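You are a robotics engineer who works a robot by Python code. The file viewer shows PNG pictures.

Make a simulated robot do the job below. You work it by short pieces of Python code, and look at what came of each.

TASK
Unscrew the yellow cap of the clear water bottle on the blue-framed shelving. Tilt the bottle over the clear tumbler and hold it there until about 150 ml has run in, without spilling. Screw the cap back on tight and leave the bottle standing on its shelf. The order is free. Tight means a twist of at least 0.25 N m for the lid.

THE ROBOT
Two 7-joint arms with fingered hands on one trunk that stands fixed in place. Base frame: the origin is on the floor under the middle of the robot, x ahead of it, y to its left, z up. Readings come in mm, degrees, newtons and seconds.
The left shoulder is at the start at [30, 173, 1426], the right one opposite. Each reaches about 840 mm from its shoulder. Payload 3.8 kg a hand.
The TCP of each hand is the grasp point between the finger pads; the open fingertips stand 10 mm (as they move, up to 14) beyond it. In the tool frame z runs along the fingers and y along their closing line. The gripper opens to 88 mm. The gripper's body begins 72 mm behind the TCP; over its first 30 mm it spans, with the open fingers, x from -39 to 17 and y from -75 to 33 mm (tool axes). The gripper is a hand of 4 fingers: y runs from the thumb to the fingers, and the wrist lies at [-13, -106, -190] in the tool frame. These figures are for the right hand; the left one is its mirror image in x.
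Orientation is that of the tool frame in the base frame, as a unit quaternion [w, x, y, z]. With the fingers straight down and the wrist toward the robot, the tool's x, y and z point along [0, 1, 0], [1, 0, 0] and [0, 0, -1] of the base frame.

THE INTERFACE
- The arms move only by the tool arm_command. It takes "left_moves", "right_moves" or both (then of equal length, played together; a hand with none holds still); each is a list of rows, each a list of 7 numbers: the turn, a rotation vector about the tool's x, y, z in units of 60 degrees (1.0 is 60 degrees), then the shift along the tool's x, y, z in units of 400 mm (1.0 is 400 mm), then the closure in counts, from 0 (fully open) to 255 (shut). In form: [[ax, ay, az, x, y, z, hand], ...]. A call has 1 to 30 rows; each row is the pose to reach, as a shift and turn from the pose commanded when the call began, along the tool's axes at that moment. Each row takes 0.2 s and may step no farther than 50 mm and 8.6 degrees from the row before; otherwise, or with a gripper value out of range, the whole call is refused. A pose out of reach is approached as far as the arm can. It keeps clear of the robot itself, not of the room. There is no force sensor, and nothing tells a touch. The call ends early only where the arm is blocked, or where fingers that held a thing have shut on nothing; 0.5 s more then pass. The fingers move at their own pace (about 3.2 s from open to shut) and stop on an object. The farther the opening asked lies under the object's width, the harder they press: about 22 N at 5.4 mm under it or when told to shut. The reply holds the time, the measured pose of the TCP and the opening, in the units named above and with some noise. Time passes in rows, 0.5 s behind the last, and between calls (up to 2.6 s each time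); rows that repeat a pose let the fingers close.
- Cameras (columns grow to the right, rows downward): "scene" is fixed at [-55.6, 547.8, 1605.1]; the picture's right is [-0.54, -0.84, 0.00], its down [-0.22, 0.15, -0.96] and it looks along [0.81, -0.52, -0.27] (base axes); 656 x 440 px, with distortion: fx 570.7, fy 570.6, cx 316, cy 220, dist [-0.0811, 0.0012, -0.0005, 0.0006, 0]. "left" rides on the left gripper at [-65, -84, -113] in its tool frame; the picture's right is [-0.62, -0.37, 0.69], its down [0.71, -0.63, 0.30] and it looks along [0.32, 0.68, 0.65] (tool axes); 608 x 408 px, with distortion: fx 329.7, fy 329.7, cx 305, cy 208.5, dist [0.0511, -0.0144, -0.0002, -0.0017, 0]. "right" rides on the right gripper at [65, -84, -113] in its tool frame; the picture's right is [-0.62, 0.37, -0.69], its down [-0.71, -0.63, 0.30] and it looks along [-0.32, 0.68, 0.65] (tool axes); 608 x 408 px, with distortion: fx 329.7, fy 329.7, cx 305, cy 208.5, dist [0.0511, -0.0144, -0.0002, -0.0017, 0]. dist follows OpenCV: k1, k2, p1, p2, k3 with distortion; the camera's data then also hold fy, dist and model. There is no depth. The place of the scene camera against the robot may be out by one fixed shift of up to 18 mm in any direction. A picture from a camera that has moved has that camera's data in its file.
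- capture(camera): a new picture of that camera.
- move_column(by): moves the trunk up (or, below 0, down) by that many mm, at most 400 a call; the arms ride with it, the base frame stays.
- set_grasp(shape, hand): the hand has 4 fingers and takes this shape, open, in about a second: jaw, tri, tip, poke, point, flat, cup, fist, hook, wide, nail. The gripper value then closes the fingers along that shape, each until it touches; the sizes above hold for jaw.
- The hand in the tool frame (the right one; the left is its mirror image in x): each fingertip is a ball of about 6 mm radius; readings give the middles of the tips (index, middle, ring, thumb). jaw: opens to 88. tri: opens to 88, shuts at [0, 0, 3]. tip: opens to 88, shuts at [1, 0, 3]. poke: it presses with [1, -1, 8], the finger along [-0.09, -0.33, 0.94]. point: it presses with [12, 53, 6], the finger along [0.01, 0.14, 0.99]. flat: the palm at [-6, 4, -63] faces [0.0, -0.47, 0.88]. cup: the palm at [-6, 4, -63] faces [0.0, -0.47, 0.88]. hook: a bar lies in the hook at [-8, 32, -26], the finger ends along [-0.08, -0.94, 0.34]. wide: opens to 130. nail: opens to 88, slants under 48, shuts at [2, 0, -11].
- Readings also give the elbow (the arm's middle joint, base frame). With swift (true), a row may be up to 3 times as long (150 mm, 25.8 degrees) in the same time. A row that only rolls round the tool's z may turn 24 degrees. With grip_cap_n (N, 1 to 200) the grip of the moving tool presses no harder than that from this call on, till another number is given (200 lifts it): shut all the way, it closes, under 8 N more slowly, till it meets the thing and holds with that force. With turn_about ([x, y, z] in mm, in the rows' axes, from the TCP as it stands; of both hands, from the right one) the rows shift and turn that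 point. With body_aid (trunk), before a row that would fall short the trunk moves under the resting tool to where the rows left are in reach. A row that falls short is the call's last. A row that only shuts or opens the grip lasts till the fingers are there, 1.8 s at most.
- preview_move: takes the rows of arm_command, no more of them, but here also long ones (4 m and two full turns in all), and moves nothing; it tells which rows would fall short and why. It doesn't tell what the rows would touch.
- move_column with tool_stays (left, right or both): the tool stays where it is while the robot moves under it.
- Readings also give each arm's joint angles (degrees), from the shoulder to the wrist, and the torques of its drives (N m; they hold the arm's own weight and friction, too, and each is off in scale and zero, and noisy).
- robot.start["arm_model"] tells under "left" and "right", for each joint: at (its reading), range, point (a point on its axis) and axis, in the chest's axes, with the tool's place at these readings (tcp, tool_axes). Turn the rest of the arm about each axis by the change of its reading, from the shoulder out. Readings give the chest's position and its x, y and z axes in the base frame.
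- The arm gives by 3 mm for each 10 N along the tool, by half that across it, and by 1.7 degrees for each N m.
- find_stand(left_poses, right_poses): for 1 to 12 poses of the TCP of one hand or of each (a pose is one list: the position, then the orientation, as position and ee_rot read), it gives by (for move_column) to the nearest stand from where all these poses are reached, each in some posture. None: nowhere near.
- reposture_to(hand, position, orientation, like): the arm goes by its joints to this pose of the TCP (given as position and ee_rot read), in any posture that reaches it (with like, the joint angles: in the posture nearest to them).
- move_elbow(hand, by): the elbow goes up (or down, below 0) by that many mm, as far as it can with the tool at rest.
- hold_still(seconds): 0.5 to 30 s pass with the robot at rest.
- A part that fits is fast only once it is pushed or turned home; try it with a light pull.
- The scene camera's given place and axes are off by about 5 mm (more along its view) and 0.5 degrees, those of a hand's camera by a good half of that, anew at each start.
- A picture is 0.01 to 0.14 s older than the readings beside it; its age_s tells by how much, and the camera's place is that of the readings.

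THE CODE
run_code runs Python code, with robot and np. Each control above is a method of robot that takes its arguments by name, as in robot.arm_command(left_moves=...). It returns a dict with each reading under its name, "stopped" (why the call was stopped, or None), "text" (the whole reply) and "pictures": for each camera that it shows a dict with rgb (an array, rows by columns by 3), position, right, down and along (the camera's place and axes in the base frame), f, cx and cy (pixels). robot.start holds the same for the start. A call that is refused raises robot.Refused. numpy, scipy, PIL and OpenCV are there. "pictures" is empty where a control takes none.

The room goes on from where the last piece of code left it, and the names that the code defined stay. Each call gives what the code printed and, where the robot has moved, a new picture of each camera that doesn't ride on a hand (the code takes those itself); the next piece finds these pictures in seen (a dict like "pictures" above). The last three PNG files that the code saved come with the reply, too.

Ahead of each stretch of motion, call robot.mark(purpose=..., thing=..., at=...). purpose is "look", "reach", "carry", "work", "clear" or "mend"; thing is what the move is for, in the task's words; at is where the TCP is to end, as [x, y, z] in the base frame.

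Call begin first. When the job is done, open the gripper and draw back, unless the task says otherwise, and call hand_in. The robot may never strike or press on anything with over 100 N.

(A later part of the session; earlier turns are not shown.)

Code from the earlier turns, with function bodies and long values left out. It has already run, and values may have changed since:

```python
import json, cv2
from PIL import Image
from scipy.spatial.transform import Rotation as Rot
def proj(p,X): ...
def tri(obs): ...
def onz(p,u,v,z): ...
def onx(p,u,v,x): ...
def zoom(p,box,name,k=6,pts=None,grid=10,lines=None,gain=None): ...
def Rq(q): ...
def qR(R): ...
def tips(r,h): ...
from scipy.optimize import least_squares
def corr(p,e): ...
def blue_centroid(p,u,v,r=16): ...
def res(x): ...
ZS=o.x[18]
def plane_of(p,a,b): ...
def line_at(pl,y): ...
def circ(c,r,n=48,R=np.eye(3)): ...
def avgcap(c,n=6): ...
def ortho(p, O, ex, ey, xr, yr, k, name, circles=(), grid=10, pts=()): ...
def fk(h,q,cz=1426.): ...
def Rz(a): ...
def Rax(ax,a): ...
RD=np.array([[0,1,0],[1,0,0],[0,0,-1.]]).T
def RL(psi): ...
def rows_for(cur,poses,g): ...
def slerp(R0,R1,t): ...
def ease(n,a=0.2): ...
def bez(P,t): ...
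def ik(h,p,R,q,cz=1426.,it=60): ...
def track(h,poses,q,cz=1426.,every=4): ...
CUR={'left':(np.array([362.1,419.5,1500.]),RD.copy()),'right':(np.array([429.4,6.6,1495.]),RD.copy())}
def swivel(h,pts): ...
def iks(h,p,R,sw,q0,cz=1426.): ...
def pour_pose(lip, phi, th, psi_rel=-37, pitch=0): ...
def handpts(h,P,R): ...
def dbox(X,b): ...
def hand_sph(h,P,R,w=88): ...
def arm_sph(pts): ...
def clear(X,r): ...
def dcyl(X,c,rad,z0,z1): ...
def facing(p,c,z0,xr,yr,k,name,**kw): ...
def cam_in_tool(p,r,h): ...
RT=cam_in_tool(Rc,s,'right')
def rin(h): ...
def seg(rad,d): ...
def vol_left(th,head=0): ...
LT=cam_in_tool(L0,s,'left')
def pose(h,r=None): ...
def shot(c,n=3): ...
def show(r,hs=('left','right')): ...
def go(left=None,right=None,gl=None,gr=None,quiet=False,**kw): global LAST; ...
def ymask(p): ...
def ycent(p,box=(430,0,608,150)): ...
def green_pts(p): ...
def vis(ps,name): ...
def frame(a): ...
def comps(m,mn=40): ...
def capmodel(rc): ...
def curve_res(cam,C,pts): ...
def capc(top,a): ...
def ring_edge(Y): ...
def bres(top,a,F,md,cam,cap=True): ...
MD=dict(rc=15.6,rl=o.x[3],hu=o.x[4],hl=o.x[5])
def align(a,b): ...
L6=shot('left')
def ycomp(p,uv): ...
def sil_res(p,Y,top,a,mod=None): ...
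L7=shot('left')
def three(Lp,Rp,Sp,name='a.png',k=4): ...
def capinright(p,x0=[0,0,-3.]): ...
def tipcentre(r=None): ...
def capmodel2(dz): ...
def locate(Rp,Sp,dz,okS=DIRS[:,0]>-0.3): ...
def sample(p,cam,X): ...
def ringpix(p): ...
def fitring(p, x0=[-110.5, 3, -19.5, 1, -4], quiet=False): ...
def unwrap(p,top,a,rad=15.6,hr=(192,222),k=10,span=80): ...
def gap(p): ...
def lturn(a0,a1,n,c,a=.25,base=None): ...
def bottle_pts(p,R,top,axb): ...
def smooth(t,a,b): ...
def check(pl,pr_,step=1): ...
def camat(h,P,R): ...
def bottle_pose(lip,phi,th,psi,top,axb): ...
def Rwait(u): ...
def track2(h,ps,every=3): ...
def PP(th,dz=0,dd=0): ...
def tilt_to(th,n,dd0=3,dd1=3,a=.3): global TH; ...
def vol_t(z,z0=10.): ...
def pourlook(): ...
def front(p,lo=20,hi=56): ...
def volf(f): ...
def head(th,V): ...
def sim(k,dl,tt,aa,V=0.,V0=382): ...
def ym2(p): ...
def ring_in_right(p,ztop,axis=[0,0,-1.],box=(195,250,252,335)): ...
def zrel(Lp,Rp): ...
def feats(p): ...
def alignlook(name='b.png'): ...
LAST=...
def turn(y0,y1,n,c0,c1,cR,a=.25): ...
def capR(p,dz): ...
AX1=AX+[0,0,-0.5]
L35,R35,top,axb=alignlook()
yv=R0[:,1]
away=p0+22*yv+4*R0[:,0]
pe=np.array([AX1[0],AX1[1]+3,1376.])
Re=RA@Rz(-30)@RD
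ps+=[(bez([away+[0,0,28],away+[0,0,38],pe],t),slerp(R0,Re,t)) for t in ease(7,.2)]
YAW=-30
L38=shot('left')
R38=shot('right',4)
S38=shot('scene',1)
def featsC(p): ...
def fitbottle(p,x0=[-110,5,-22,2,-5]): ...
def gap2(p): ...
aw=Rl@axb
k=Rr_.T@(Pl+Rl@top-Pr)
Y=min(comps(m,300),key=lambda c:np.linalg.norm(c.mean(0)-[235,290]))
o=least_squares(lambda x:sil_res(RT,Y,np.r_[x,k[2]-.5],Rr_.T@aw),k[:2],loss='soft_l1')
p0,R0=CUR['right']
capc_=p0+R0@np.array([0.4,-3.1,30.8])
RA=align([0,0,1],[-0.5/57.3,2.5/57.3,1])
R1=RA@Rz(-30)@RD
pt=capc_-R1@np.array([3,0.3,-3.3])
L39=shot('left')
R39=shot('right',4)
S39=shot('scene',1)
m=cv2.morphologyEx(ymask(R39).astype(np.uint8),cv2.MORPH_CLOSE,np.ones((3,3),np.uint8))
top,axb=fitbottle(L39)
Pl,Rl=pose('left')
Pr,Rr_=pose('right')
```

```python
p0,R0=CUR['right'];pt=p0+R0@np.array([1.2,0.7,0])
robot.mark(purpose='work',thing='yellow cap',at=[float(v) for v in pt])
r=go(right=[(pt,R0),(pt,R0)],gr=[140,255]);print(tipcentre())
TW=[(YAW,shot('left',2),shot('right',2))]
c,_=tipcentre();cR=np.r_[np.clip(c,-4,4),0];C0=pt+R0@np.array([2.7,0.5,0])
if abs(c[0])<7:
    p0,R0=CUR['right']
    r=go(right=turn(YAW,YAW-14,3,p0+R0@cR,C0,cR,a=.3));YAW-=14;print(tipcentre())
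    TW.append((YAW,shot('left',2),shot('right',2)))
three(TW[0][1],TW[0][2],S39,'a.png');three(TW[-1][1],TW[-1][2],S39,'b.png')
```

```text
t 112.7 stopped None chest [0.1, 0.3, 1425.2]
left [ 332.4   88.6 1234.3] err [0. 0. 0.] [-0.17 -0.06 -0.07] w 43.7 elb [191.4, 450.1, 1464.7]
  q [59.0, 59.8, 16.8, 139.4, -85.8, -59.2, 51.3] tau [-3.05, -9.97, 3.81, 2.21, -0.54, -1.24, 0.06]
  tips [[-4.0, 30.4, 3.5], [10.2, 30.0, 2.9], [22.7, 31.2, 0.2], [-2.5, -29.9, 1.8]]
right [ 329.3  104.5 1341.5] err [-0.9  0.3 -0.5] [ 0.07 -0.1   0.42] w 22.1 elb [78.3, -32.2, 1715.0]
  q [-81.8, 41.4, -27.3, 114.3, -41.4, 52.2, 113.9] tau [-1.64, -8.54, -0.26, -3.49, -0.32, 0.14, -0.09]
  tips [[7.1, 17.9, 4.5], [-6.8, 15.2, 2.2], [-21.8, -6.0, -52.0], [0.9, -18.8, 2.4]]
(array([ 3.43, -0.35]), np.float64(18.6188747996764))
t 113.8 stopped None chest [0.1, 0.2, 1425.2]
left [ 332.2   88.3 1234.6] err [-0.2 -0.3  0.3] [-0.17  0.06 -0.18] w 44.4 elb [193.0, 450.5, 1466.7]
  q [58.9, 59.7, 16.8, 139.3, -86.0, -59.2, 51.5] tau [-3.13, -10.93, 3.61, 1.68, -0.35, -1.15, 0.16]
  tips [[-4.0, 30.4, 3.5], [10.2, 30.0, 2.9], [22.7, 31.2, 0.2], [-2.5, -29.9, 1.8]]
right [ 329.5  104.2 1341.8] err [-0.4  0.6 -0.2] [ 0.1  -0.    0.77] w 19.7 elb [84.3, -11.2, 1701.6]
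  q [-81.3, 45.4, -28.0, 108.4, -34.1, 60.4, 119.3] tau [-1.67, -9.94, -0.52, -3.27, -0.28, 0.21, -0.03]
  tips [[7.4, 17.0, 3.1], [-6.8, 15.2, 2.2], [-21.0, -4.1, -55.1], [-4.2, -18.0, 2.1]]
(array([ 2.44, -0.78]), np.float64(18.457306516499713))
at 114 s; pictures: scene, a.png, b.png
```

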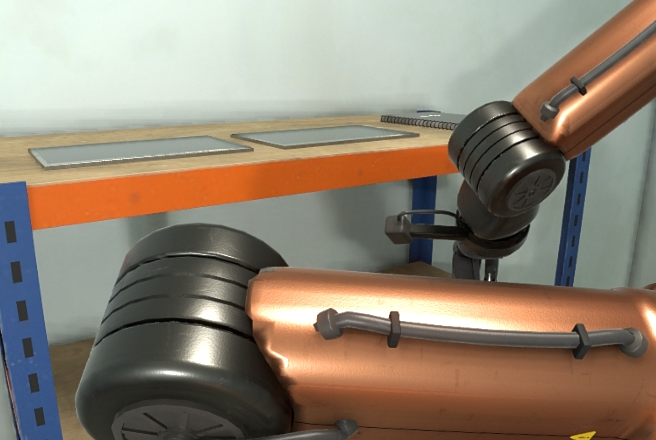

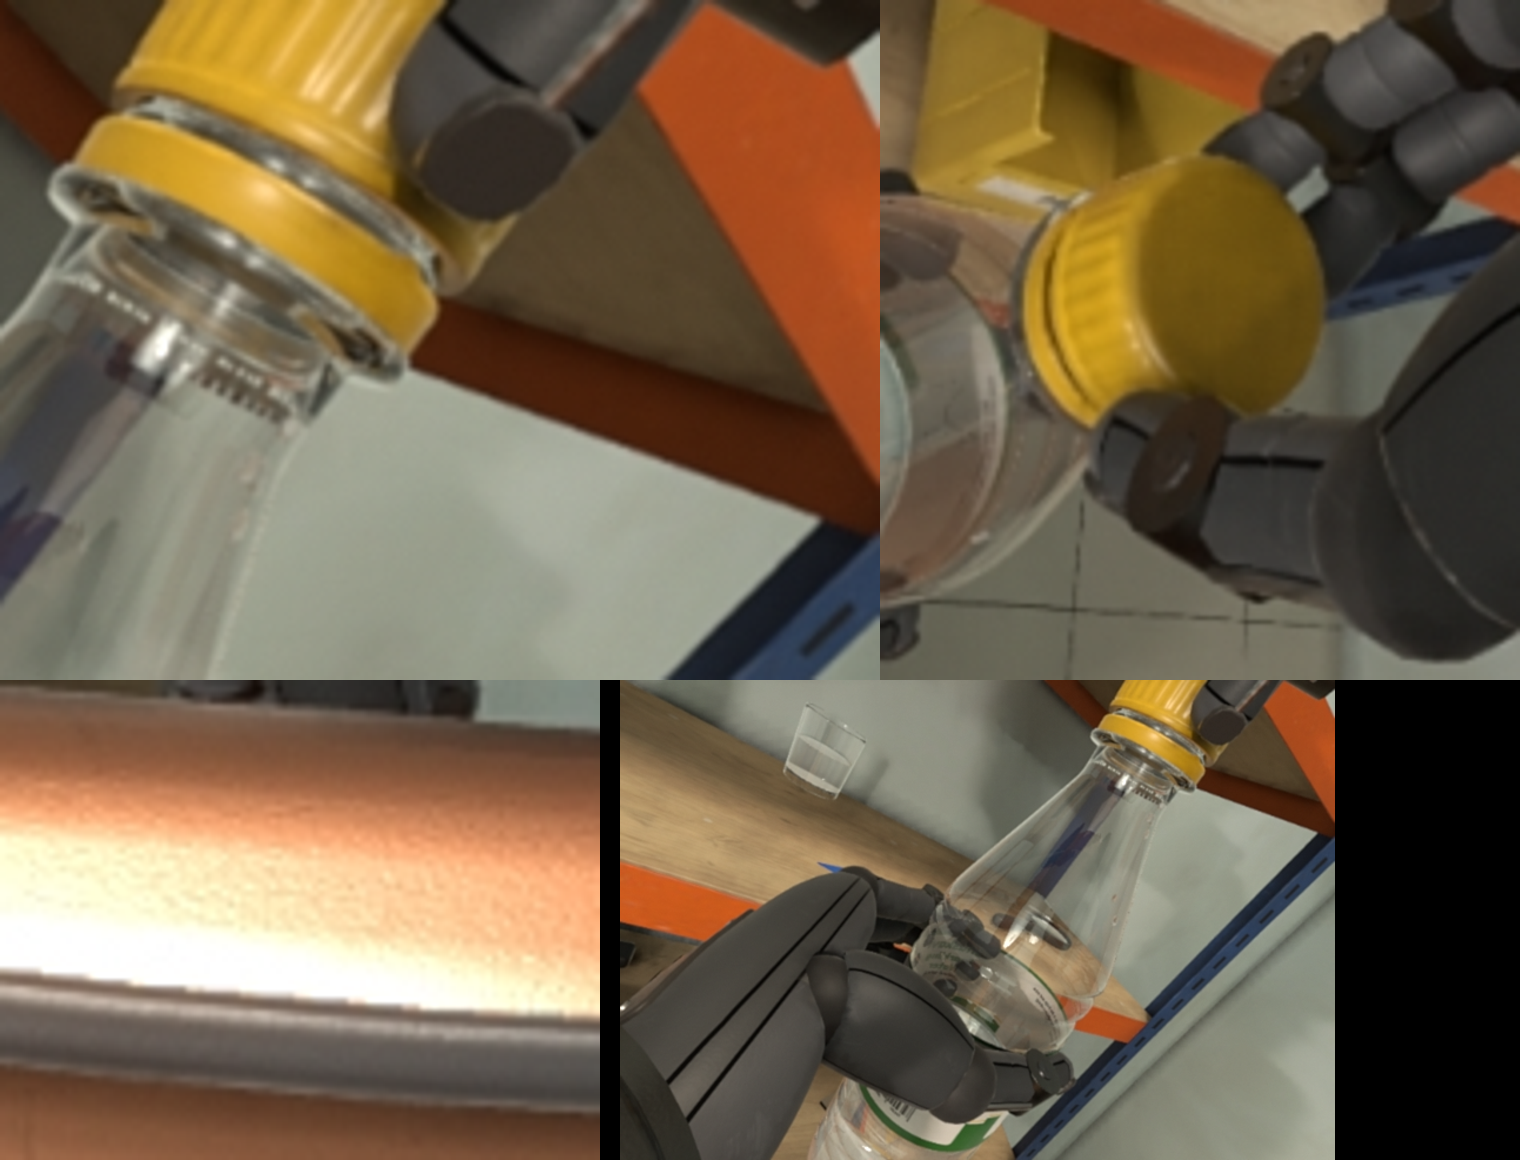

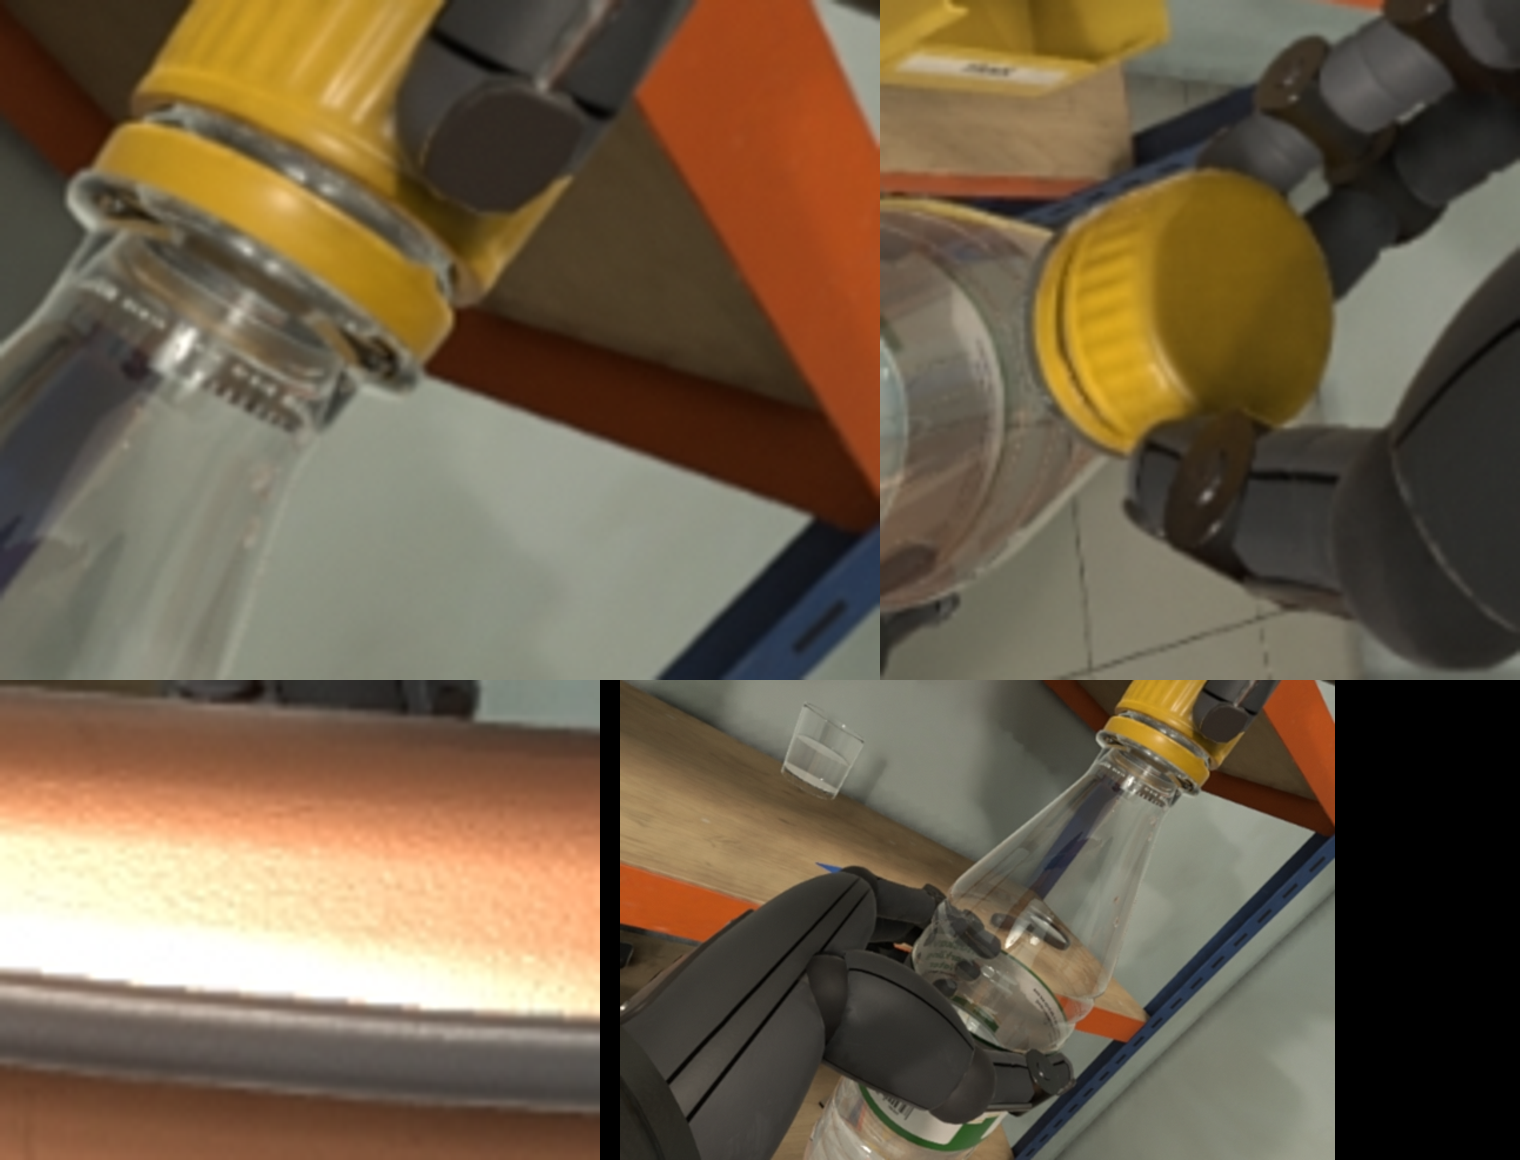

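```python
def twist(d,n=2):
    global YAW
    c,_=tipcentre();cR=np.r_[c,0];p0,R0=CUR['right']
    r=go(right=turn(YAW,YAW-d,n,p0+R0@cR,C0,cR,a=.3),quiet=True);YAW-=d
    P,R=pose('right');print(YAW,'c',tipcentre()[0],'tips',np.array(r['right_fingertips'])[[0,1,3]].tolist(),'\n   tauR',r['right_joint torques'],'tauL',r['left_joint torques'],'yawerr',np.degrees(Rot.from_matrix(R@CUR['right'][1].T).as_rotvec())[2].round(2))
    TW.append((YAW,shot('left',2),shot('right',2)));return r
for i in range(3):
    r=twist(10)
    if r['stopped'] or r['right_joint torques'][6]>0.24 or tipcentre()[0][0]<-4: break
W=Image.new('RGB',(1500,1000))
for i,(y,Lp,Rp) in enumerate(TW[-3:]):
    W.paste(Image.fromarray(Lp['rgb']).crop((390,0,550,150)).resize((500,470),Image.BICUBIC),(500*i,0));W.paste(Image.fromarray(Rp['rgb']).crop((220,205,350,345)).resize((500,530),Image.BICUBIC),(500*i,470))
W.save('a.png')
```

```text
-54 c [ 2.54 -1.54] tips [[7.4, 17.0, 3.1], [-6.8, 15.2, 2.2], [-5.8, -18.8, 2.4]] 
   tauR [-1.83, -9.96, -0.83, -3.46, 0.11, 0.39, 0.25] tauL [-3.02, -11.0, 3.64, 1.7, -0.18, -1.34, 0.15] yawerr 0.87
at 115 s; pictures: scene, a.png
```

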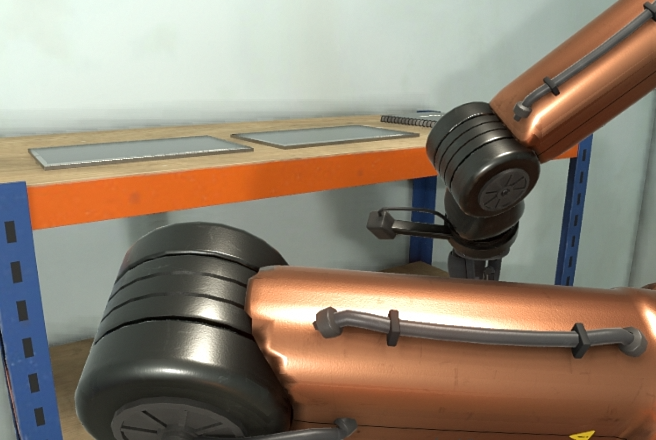

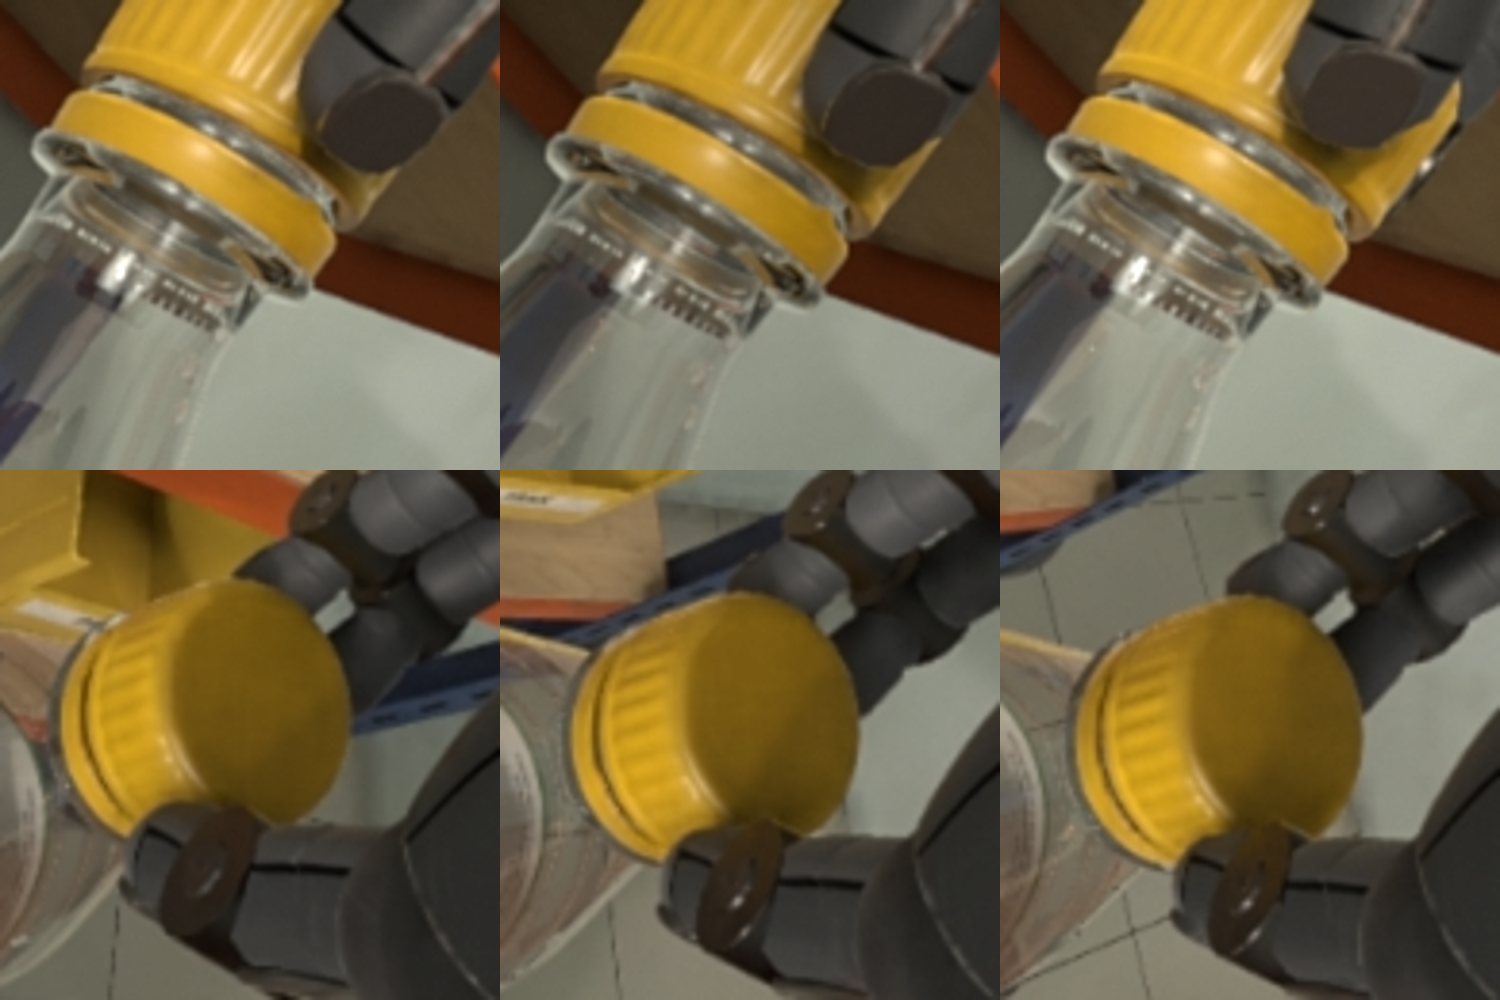

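```python
r=twist(9)
W=Image.new('RGB',(1500,1400))
for i,(y,Lp,Rp) in enumerate(TW[-3:]):
    W.paste(Image.fromarray(Lp['rgb']).crop((390,0,550,150)).resize((500,470),Image.BICUBIC),(500*i,0));W.paste(Image.fromarray(Rp['rgb']).crop((220,205,350,345)).resize((500,530),Image.BICUBIC),(500*i,470))
    W.paste(Image.fromarray(Lp['rgb']).crop((160,208,410,408)).resize((500,400),Image.BICUBIC),(500*i,1000))
W.save('a.png')
```

```text
-63 c [ 4.17 -0.92] tips [[10.9, 17.3, 3.1], [-7.9, 14.3, 3.2], [-4.1, -18.5, 2.4]] 
   tauR [-1.32, -10.57, -1.49, -3.71, -0.15, 0.45, 0.27] tauL [-2.87, -11.05, 3.7, 2.03, -0.16, -1.21, -0.02] yawerr 1.24
at 116 s; pictures: scene, a.png
```

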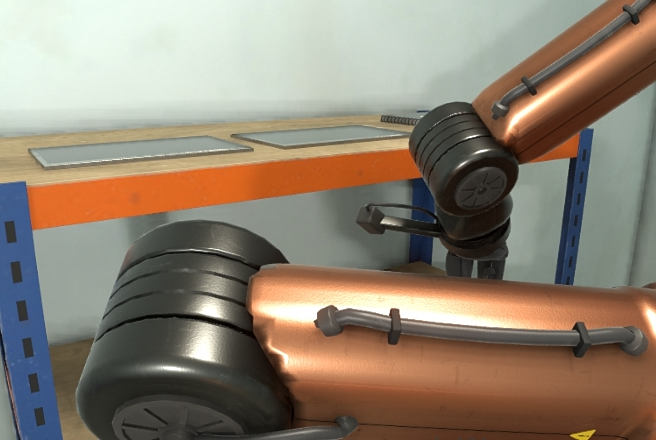

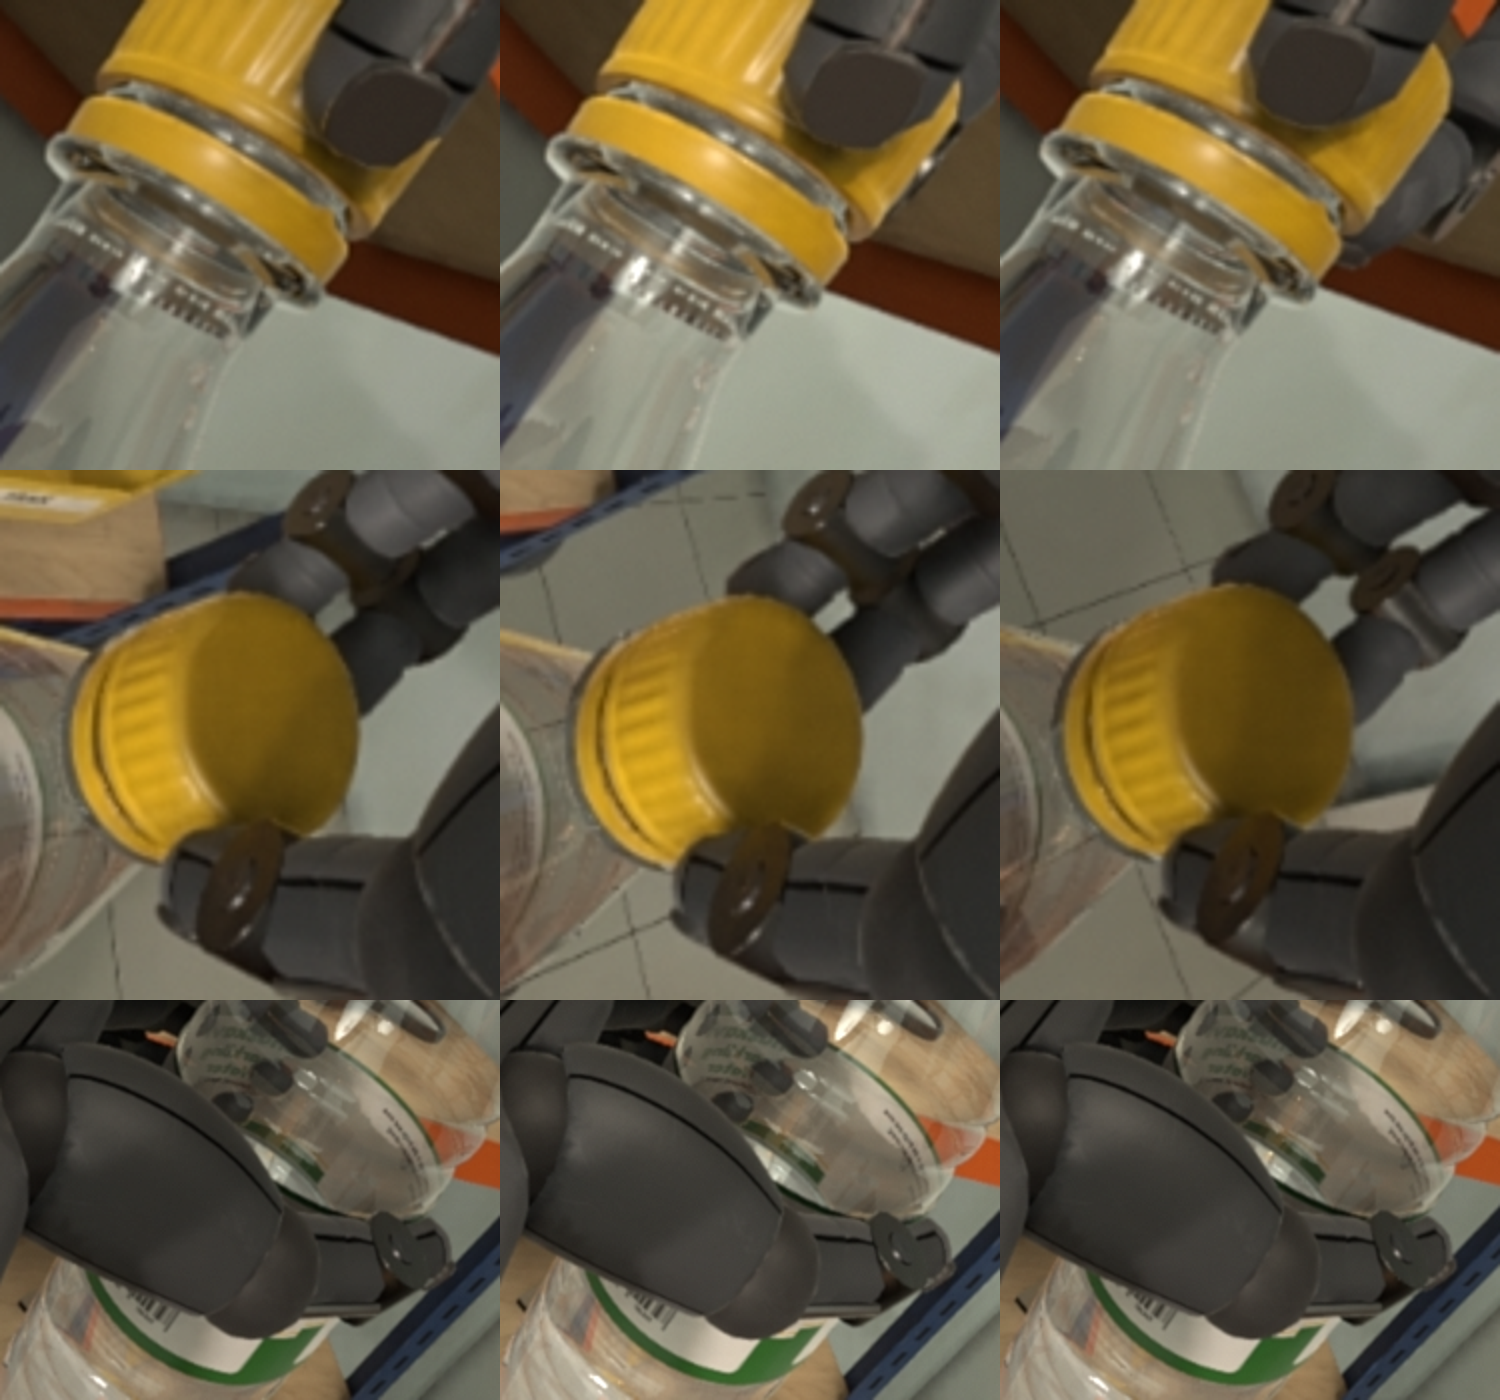

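```python
p0,R0=CUR['right']
robot.mark(purpose='clear',thing='yellow cap',at=[330,-130,1420])
r=go(right=[(p0,R0)]+[(p0+R0@np.array([0,0,-42*t]),R0) for t in ease(4,.4)],gr=[110,60,30,0,0])
L40=shot('left',4);R40=shot('right',4)
Image.fromarray(np.vstack([gap2(p) for p in (L6,L38,L40)])).save('a.png')
top,axb=fitbottle(L40);Pl,Rl=pose('left');print(Rl@axb*57.3)
zoom(L40,(0,0,608,408),'b.png',k=2,grid=50,pts=proj(L40,bottle_pts(Pl,Rl,top,axb)))
```

```text
t 117.9 stopped None chest [0.1, 0.2, 1425.2]
left [ 334.4   87.4 1233.1] err [ 2.  -1.2 -1.2] [-0.06  0.06 -0.06] w 43.8 elb [190.9, 452.6, 1467.5]
  q [58.9, 59.7, 16.8, 139.4, -85.7, -59.1, 51.4] tau [-3.0, -10.63, 3.76, 2.2, -0.57, -1.22, 0.07]
  tips [[-5.4, 31.0, 2.8], [8.7, 31.0, 4.0], [23.3, 32.7, -0.4], [-2.4, -30.5, 1.9]]
right [ 328.2  106.5 1384.4] err [-1.9  0.9  0.4] [-0.09  0.01  0.43] w 83.3 elb [87.0, -3.8, 1696.5]
  q [-80.8, 47.4, -30.2, 96.4, -24.9, 77.9, 124.6] tau [-1.87, -10.09, -0.97, -3.66, -0.51, 0.27, -0.08]
  tips [[7.8, 49.4, 1.8], [-6.9, 49.8, 3.8], [-20.7, -5.9, -47.0], [0.3, -50.3, 1.2]]
top [-110.54    3.78  -19.2 ] tilt y,z [ 1.17 -3.99] at grip [  0.     1.53 -11.5 ] res 1.0
[array([196.  , 200.  , 201.75, 214.1 ]), array([196.  , 200.05, 201.7 , 214.3 ]), array([196.  , 200.  , 201.75, 214.25]), array([196.1 , 199.95, 201.8 , 214.15])]
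top [-109.44    7.13  -27.5 ] tilt y,z [ 3.18 -7.68] at grip [  0.     1.06 -12.82] res 1.9
[array([195.9 , 199.95, 201.8 , 210.35]), array([195.85, 199.95, 201.8 , 212.  ]), array([195.95, 199.9 , 201.95, 213.75]), array([196.  , 199.95, 202.  , 214.4 ])]
top [-109.5     5.03  -28.06] tilt y,z [ 1.93 -8.04] at grip [  0.     1.35 -12.69] res 1.4
[array([195.95, 200.  , 201.85, 210.5 ]), array([195.9 , 200.  , 201.8 , 212.15]), array([196.  , 199.95, 201.95, 213.95]), array([196.1 , 200.  , 202.  , 214.45])]
top [-109.5     5.03  -28.06] tilt y,z [ 1.93 -8.04] at grip [  0.     1.35 -12.69] res 1.4
[-1.92  3.4  57.17]
at 118 s; pictures: scene, a.png, b.png
```

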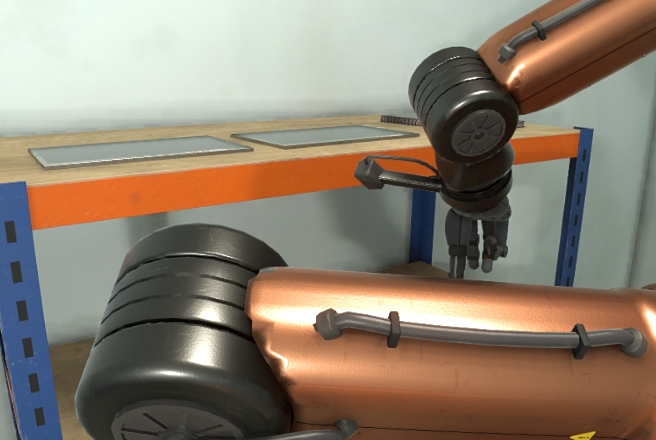

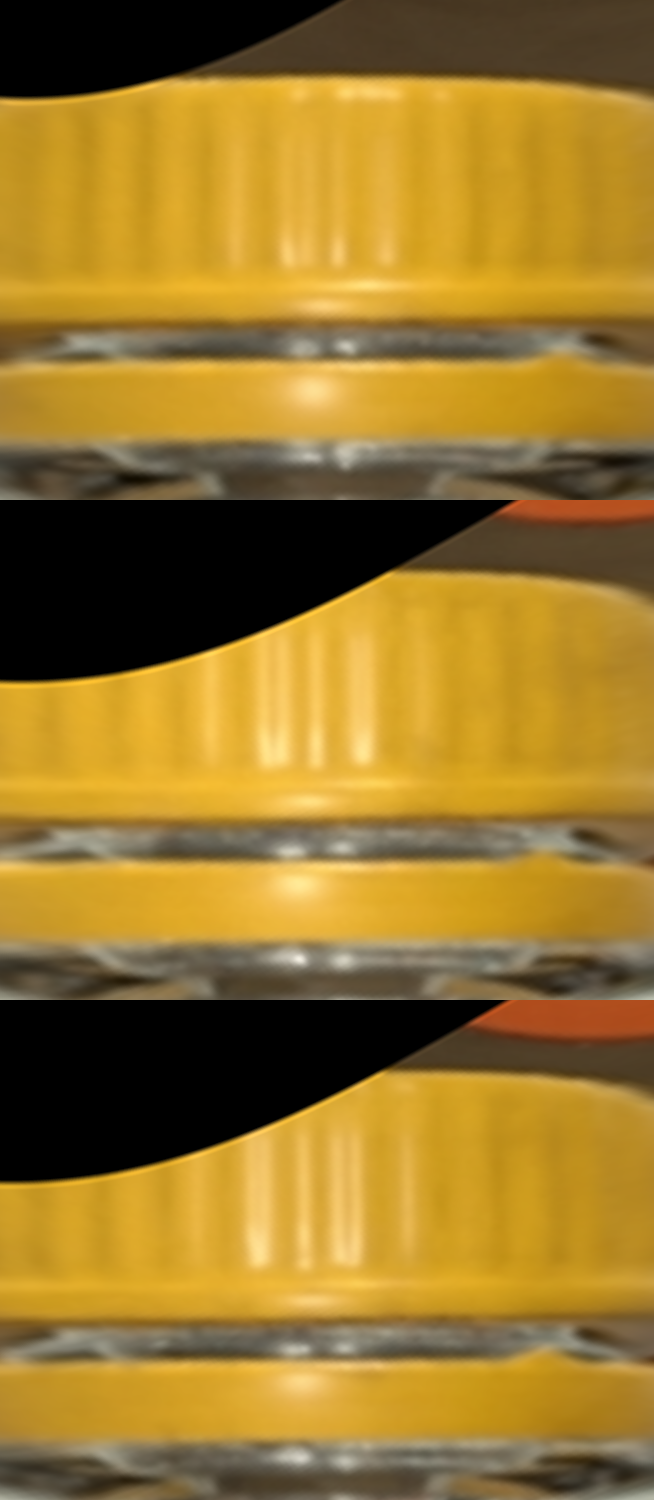

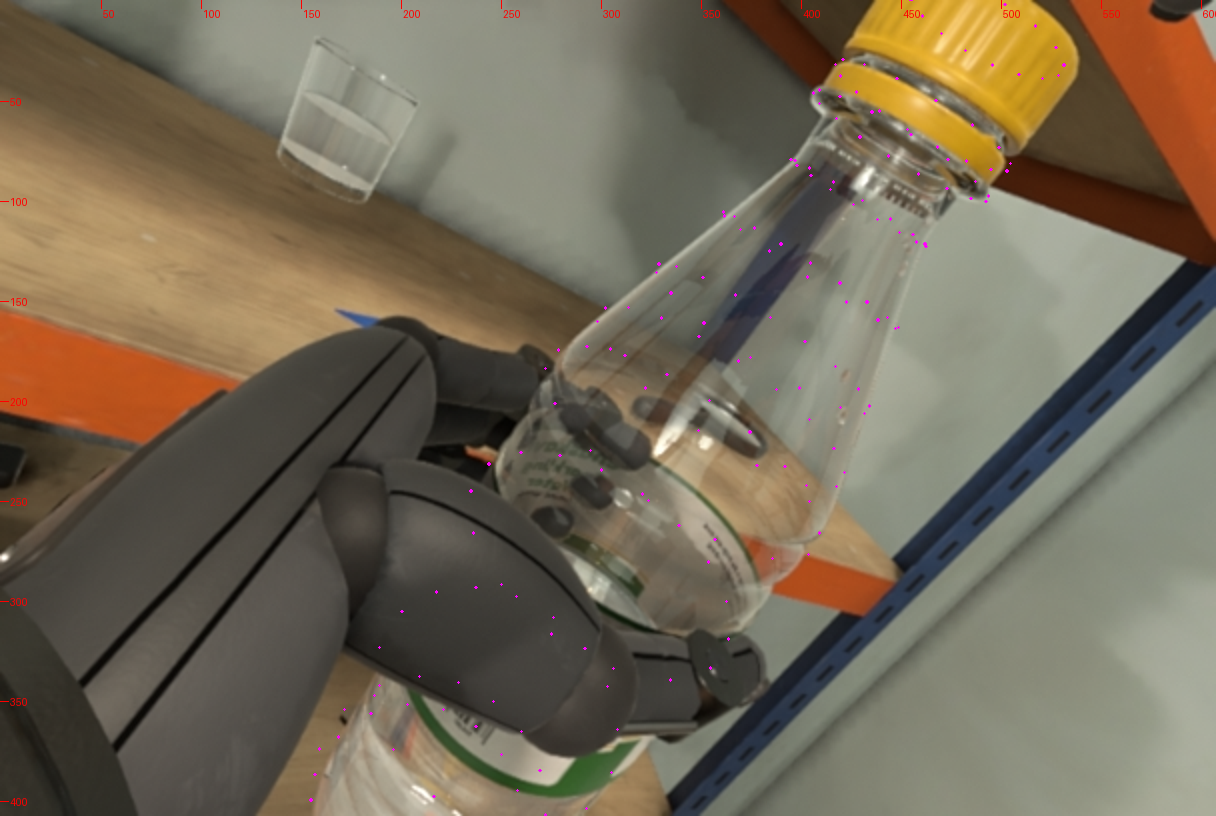

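```python
CUR['left']=(np.array([333.4,88,1233.7]),CUR['left'][1])
BE=np.array([553,303.]);Re=RL(-30)@align(axb,[-1,0,0]);pe=np.array([*BE,1363.8+8])-Re@top
p0,R0=CUR['left'];q0_,Q0=CUR['right']
tl_=np.r_[0,ease(17,.3)];tr_=np.r_[ease(12,.3),np.ones(6)]
pl=[(bez([p0,[350,210,1265],[440,320,1300],pe+[-12,6,22],pe],t),slerp(R0,Re,t)) for t in tl_]
pr_=[(bez([q0_,[330,40,1420],[340,-130,1430]],t),slerp(Q0,Rz(-10)@RD,t)) for t in tr_]
check(pl,pr_);track2('left',pl);track2('right',pr_,6)
print(robot.preview_move(left_moves=rows_for(CUR['left'],pl,255),right_moves=rows_for(CUR['right'],pr_,0))['text'])
```

```text
0 [ 333.   88. 1234.] [127, 190, 307, 509] tumb 415.0 hands 27.0 R 129 step 0 0
1 [ 334.   92. 1235.] [127, 189, 306, 509] tumb 415.0 hands 28.0 R 132 step 4.0 0.5
2 [ 336.  104. 1238.] [126, 186, 302, 507] tumb 414.0 hands 38.0 R 128 step 13.0 1.4
3 [ 341.  124. 1243.] [121, 179, 296, 504] tumb 412.0 hands 62.0 R 123 step 21.0 2.3
4 [ 349.  150. 1250.] [114, 169, 278, 498] tumb 409.0 hands 104.0 R 119 step 29.0 3.2
5 [ 364.  182. 1259.] [102, 152, 248, 486] tumb 404.0 hands 159.0 R 115 step 36.0 4.1
6 [ 384.  214. 1267.] [85, 132, 215, 470] tumb 392.0 hands 199.0 R 112 step 39.0 4.6
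7 [ 408.  241. 1274.] [65, 109, 184, 450] tumb 378.0 hands 252.0 R 109 step 37.0 4.6
8 [ 433.  263. 1278.] [46, 88, 156, 427] tumb 364.0 hands 312.0 R 106 step 34.0 4.6
9 [ 460.  279. 1281.] [33, 70, 134, 401] tumb 347.0 hands 347.0 R 104 step 31.0 4.6
10 [ 486.  291. 1281.] [30, 62, 119, 376] tumb 329.0 hands 368.0 R 103 step 28.0 4.6
11 [ 511.  297. 1279.] [28, 63, 111, 353] tumb 311.0 hands 375.0 R 103 step 26.0 4.6
12 [ 532.  299. 1275.] [24, 67, 109, 333] tumb 294.0 hands 374.0 R 103 step 22.0 4.6
13 [ 548.  299. 1270.] [19, 72, 113, 319] tumb 281.0 hands 372.0 R 103 step 16.0 4.1
14 [ 557.  298. 1266.] [15, 77, 117, 311] tumb 273.0 hands 370.0 R 103 step 10.0 3.2
15 [ 561.  296. 1262.] [12, 80, 119, 308] tumb 269.0 hands 368.0 R 103 step 6.0 2.3
16 [ 563.  296. 1260.] [9, 82, 121, 306] tumb 267.0 hands 367.0 R 103 step 3.0 1.4
17 [ 563.  296. 1259.] [9, 83, 121, 306] tumb 267.0 hands 366.0 R 103 step 1.0 0.5
0 [ 59.  60.  17. 139. -86. -59.  51.] [ 193.  453. 1465.] [ 211.  268. 1229.] 245.0
3 [ 62.  55.  16. 139. -87. -61.  55.] [ 172.  459. 1488.] [ 206.  295. 1240.] 260.0
6 [ 67.  46.  18. 135. -83. -64.  67.] [ 140.  459. 1537.] [ 217.  353. 1267.] 259.0
9 [ 65.  44.  22. 127. -67. -62.  69.] [ 147.  450. 1550.] [ 264.  375. 1285.] 212.0
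12 [ 58.  48.  25. 122. -43. -62.  59.] [ 184.  440. 1532.] [ 319.  345. 1283.] 178.0
15 [ 52.  53.  26. 120. -28. -68.  50.] [ 213.  428. 1513.] [ 344.  307. 1272.] 152.0
17 [ 51.  54.  27. 120. -25. -70.  48.] [ 217.  426. 1509.] [ 346.  299. 1270.] 149.0
0 [-81.  47. -30.  97. -25.  77. 124.] [  90.   -6. 1698.] [ 268.  199. 1570.] 196.0
6 [-83.  16. -36. 127. -51.  58. 107.] [  65. -173. 1749.] [ 234.   30. 1607.] 239.0
12 [-78. -15. -43. 139. -68.  55.  82.] [  42. -339. 1705.] [ 234. -124. 1620.] 245.0
17 [-78. -15. -43. 139. -68.  55.  82.] [  42. -339. 1705.] [ 234. -124. 1620.] 245.0
every row is in reach
left fingertips at the last pose, as now bent (base frame): [[582.0, 320.0, 1265.0], [581.0, 321.0, 1250.0], [577.0, 326.0, 1237.0], [550.0, 269.0, 1258.0]]
right fingertips at the last pose, as now bent (base frame): [[392.0, -130.0, 1427.0], [389.0, -144.0, 1425.0], [332.0, -149.0, 1476.0], [292.0, -121.0, 1428.0]]
at 118 s; pictures: scene
```

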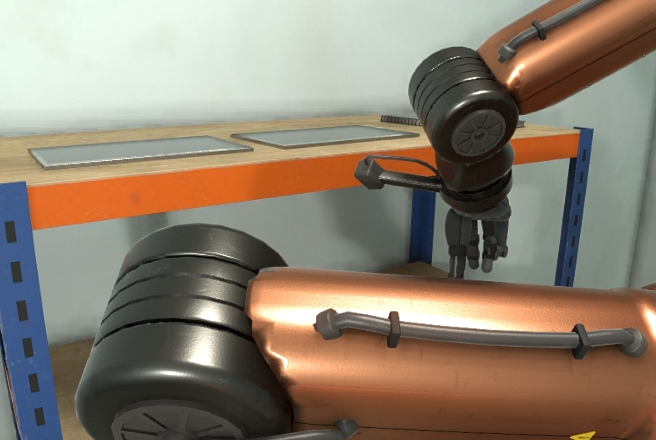

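```python
pr_=[(bez([q0_,[332,50,1420],[350,-50,1430]],t),slerp(Q0,Rz(-25)@RD,t)) for t in tr_]
robot.mark(purpose='carry',thing='clear water bottle',at=[float(v) for v in pe-[0,0,8]])
r=go(left=pl,right=pr_)
L41=shot('left',4);top,axb=fitbottle(L41);Pl,Rl=pose('left');aw=Rl@axb;print(Pl+Rl@top,aw*57.3,fk('left',LAST['left_joint angles'],LAST['chest position'][2])[0])
zoom(L41,(0,0,608,408),'b.png',k=2,grid=50,pts=proj(L41,bottle_pts(Pl,Rl,top,axb)))
```

```text
t 121.7 stopped None chest [0.3, 0.3, 1425.2]
left [ 563.8  294.6 1259.2] err [ 0.6 -1.  -0.2] [-0.03  0.02 -0.26] w 43.9 elb [217.9, 422.7, 1508.9]
  q [50.8, 53.7, 25.9, 119.7, -25.2, -70.0, 49.1] tau [-4.63, -13.74, 4.8, -1.65, -0.63, -1.26, 0.03]
  tips [[-5.8, 31.1, 3.4], [9.6, 30.7, 3.9], [23.3, 32.7, -0.4], [-2.6, -29.2, 1.7]]
right [ 349.6  -49.1 1430.1] err [-0.4  0.9  0.1] [-0.16  0.04  0.25] w 83.3 elb [63.0, -222.0, 1743.7]
  q [-79.2, 7.8, -37.0, 129.3, -56.2, 56.2, 98.9] tau [-1.44, -1.89, 0.99, -3.94, -0.56, 0.06, -0.05]
  tips [[7.8, 49.4, 1.8], [-6.9, 49.8, 3.8], [-20.7, -5.9, -47.0], [0.3, -50.3, 1.2]]
top [-110.15   10.42  -25.53] tilt y,z [ 5.47 -7.25] at grip [  0.    -0.09 -11.59] res 4.4
[ 558.61  305.46 1372.11] [ 2.46  2.66 57.19] [ 563.36  294.99 1258.95]
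at 122 s; pictures: scene, b.png
```

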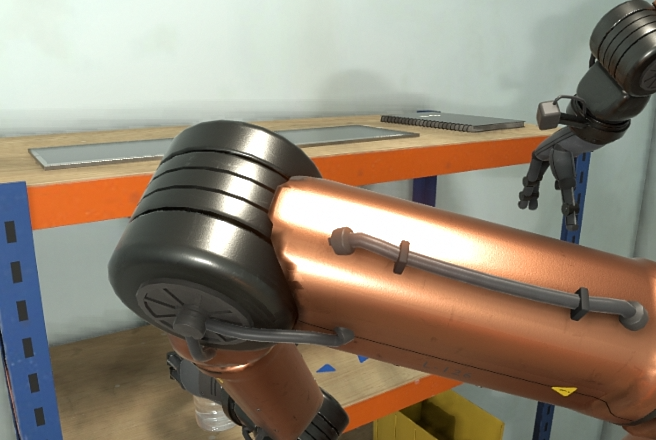

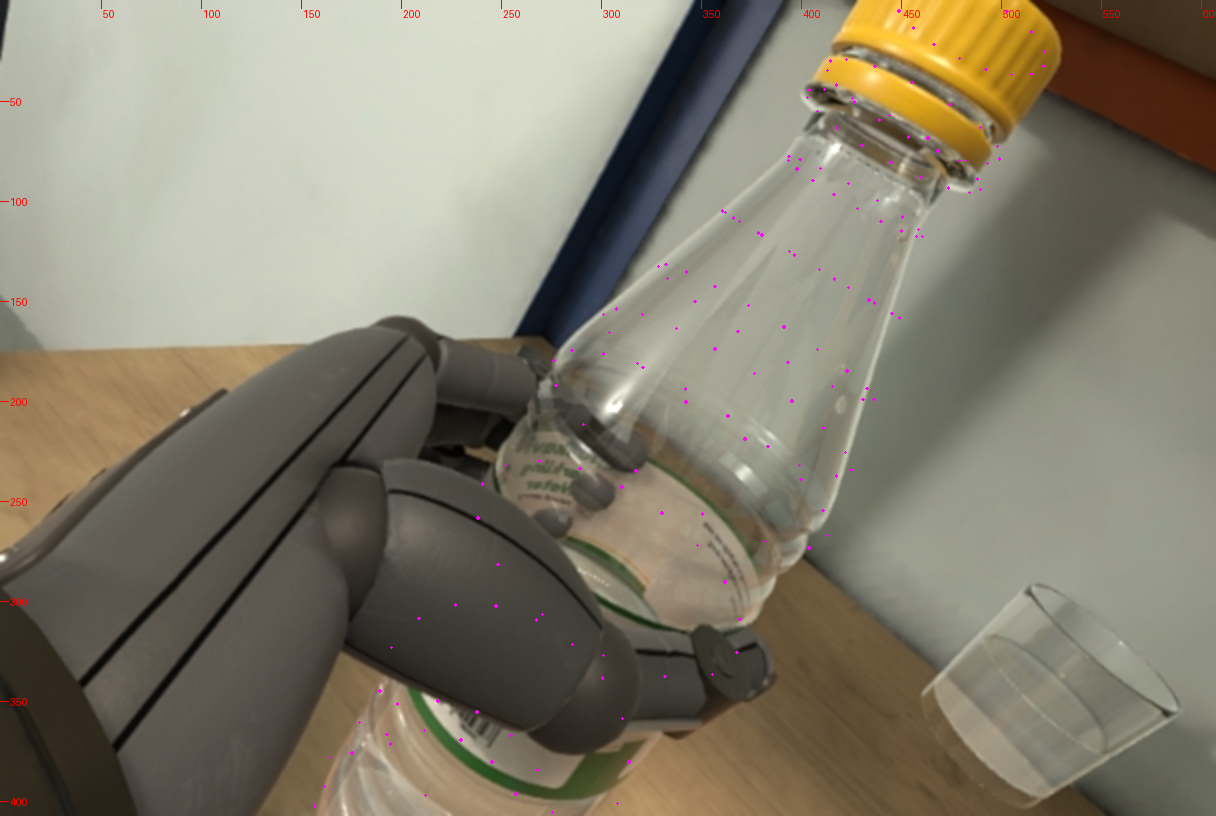

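```python
p0,R0=CUR['left'];g_=np.array([0,0,-11.6]);c=p0+R0@g_;R1=slerp(np.eye(3),align(aw,[0,0,1]),.75)@R0
r=go(left=[(c-[0,0,9.8*t]-slerp(R0,R1,t)@g_,slerp(R0,R1,t)) for t in ease(5,.4)])
L42=shot('left',3);top,axb=fitbottle(L42);Pl,Rl=pose('left');aw=Rl@axb;print(Pl+Rl@top,aw*57.3)
zoom(L42,(0,0,608,408),'b.png',k=2,grid=50)
```

```text
t 123.0 stopped None chest [1.3, -1.2, 1424.7]
left [ 562.5  295.6 1251. ] err [-0.8 -0.   1.3] [-0.04 -0.19  0.05] w 43.9 elb [224.1, 425.7, 1496.5]
  q [50.6, 56.2, 24.9, 118.1, -27.2, -72.9, 47.7] tau [-3.46, -12.26, 2.92, -0.52, -0.02, -0.51, -0.07]
  tips [[-5.8, 31.1, 3.4], [9.6, 30.7, 3.9], [22.2, 31.3, 0.8], [-2.6, -29.2, 1.7]]
right [ 348.9  -50.1 1429.1] err [-1.1 -0.1 -0.9] [ 0.   -0.    0.25] w 83.3 elb [63.0, -222.0, 1743.7]
  q [-79.2, 7.8, -37.0, 129.3, -56.2, 56.2, 98.9] tau [-1.39, -1.62, 0.98, -3.68, -0.54, 0.04, -0.03]
  tips [[7.8, 49.4, 1.8], [-6.9, 49.8, 3.8], [-20.7, -5.9, -47.0], [0.3, -50.3, 1.2]]
top [-110.96   11.56  -24.73] tilt y,z [ 6.2  -6.86] at grip [  0.    -0.45 -11.44] res 4.6
[ 554.5   302.99 1364.75] [ 1.08  1.12 57.28]
at 123 s; pictures: scene, b.png
```

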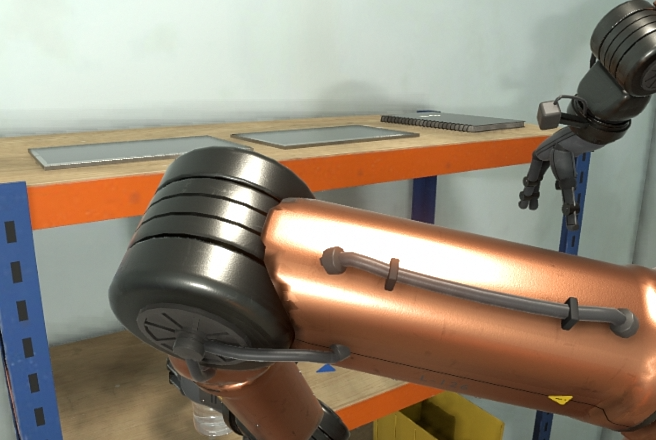

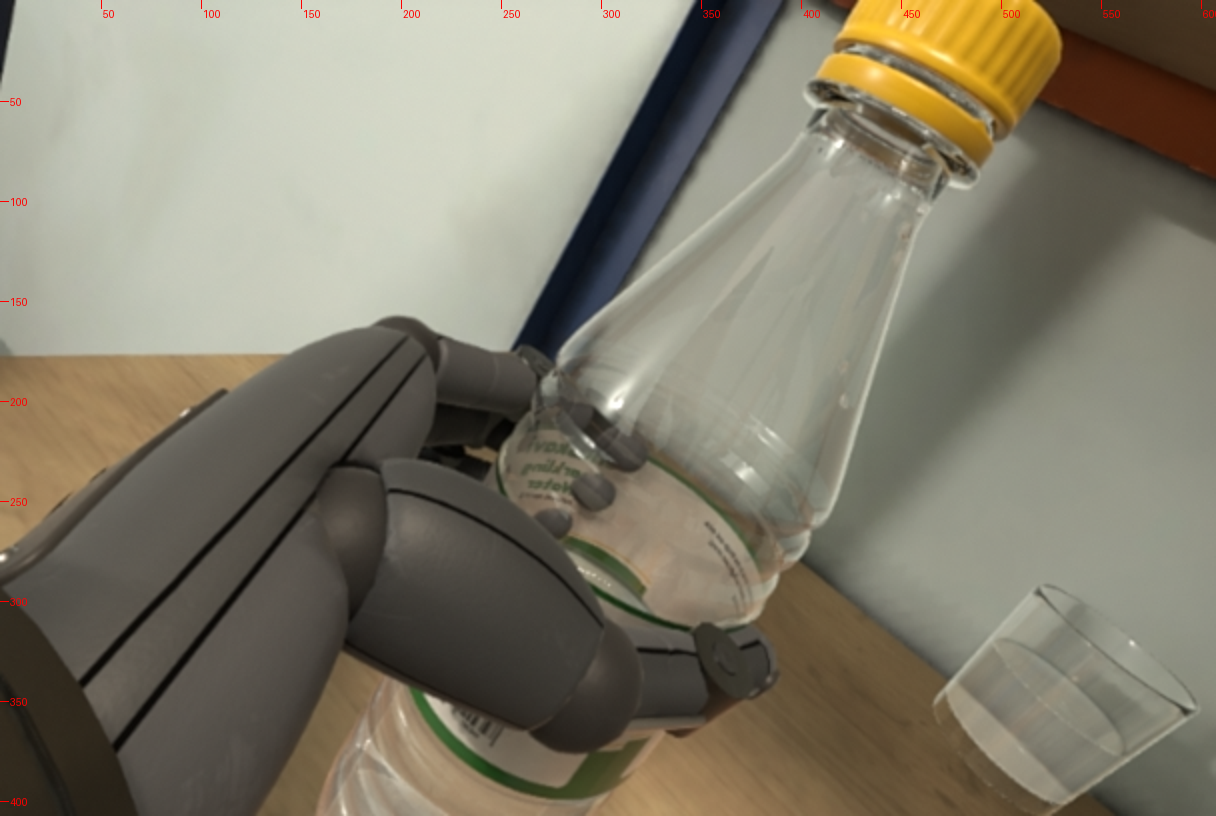

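```python
p0,R0=CUR['left'];d=R0[:,2].copy();d[2]=0;d/=np.linalg.norm(d);pe=np.array([420,355,1275.])
robot.mark(purpose='clear',thing='clear water bottle',at=[float(v) for v in pe])
r=go(left=[(p0,R0)],gl=0,quiet=True);print(r['left_width'])
if r['left_width']>80:
    r=go(left=[(bez([p0,p0-70*d,p0-110*d,pe],t),slerp(R0,RL(-30),t*t)) for t in ease(10,.35)])
L43=shot('left',5);S43=shot('scene',3)
zoom(L43,(0,0,608,408),'a.png',k=2,grid=50)
facing(L43,[551,300],ZS,(-60,60),(-20,230),5,'b.png')
facing(L43,[844,121.5],ZS,(-90,90),(-40,110),6,'c.png')
```

```text
85.1
t 126.9 stopped None chest [1.3, -0.9, 1424.7]
left [ 419.6  355.1 1274.7] err [-0.4  0.1 -0.3] [ 0.2   0.11 -0.16] w 85.1 elb [124.1, 463.6, 1530.0]
  q [70.6, 45.9, 18.6, 135.6, -50.6, -82.0, 61.4] tau [-2.61, -11.16, 2.89, -0.32, -0.38, -0.79, 0.0]
  tips [[-5.2, 47.4, 2.7], [9.9, 50.7, 4.4], [24.7, 51.0, -0.2], [0.2, -51.0, -0.3]]
right [ 348.9  -49.7 1429.2] err [-1.1  0.3 -0.8] [ 0.   -0.    0.25] w 83.3 elb [63.0, -222.0, 1743.7]
  q [-79.2, 7.8, -37.0, 129.3, -56.2, 56.2, 98.9] tau [-1.39, -1.9, 0.92, -3.77, -0.57, 0.06, -0.05]
  tips [[7.8, 49.4, 1.8], [-6.9, 49.8, 3.8], [-20.7, -5.9, -47.0], [0.3, -50.3, 1.2]]
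view [ 0.99 -0.16  0.  ] right [-0.16 -0.99  0.  ] cam [ 279.04  343.11 1338.72]
view [ 0.93 -0.37  0.  ] right [-0.37 -0.93  0.  ] cam [ 279.04  343.11 1338.72]
at 127 s; pictures: scene, a.png, b.png, c.png
```

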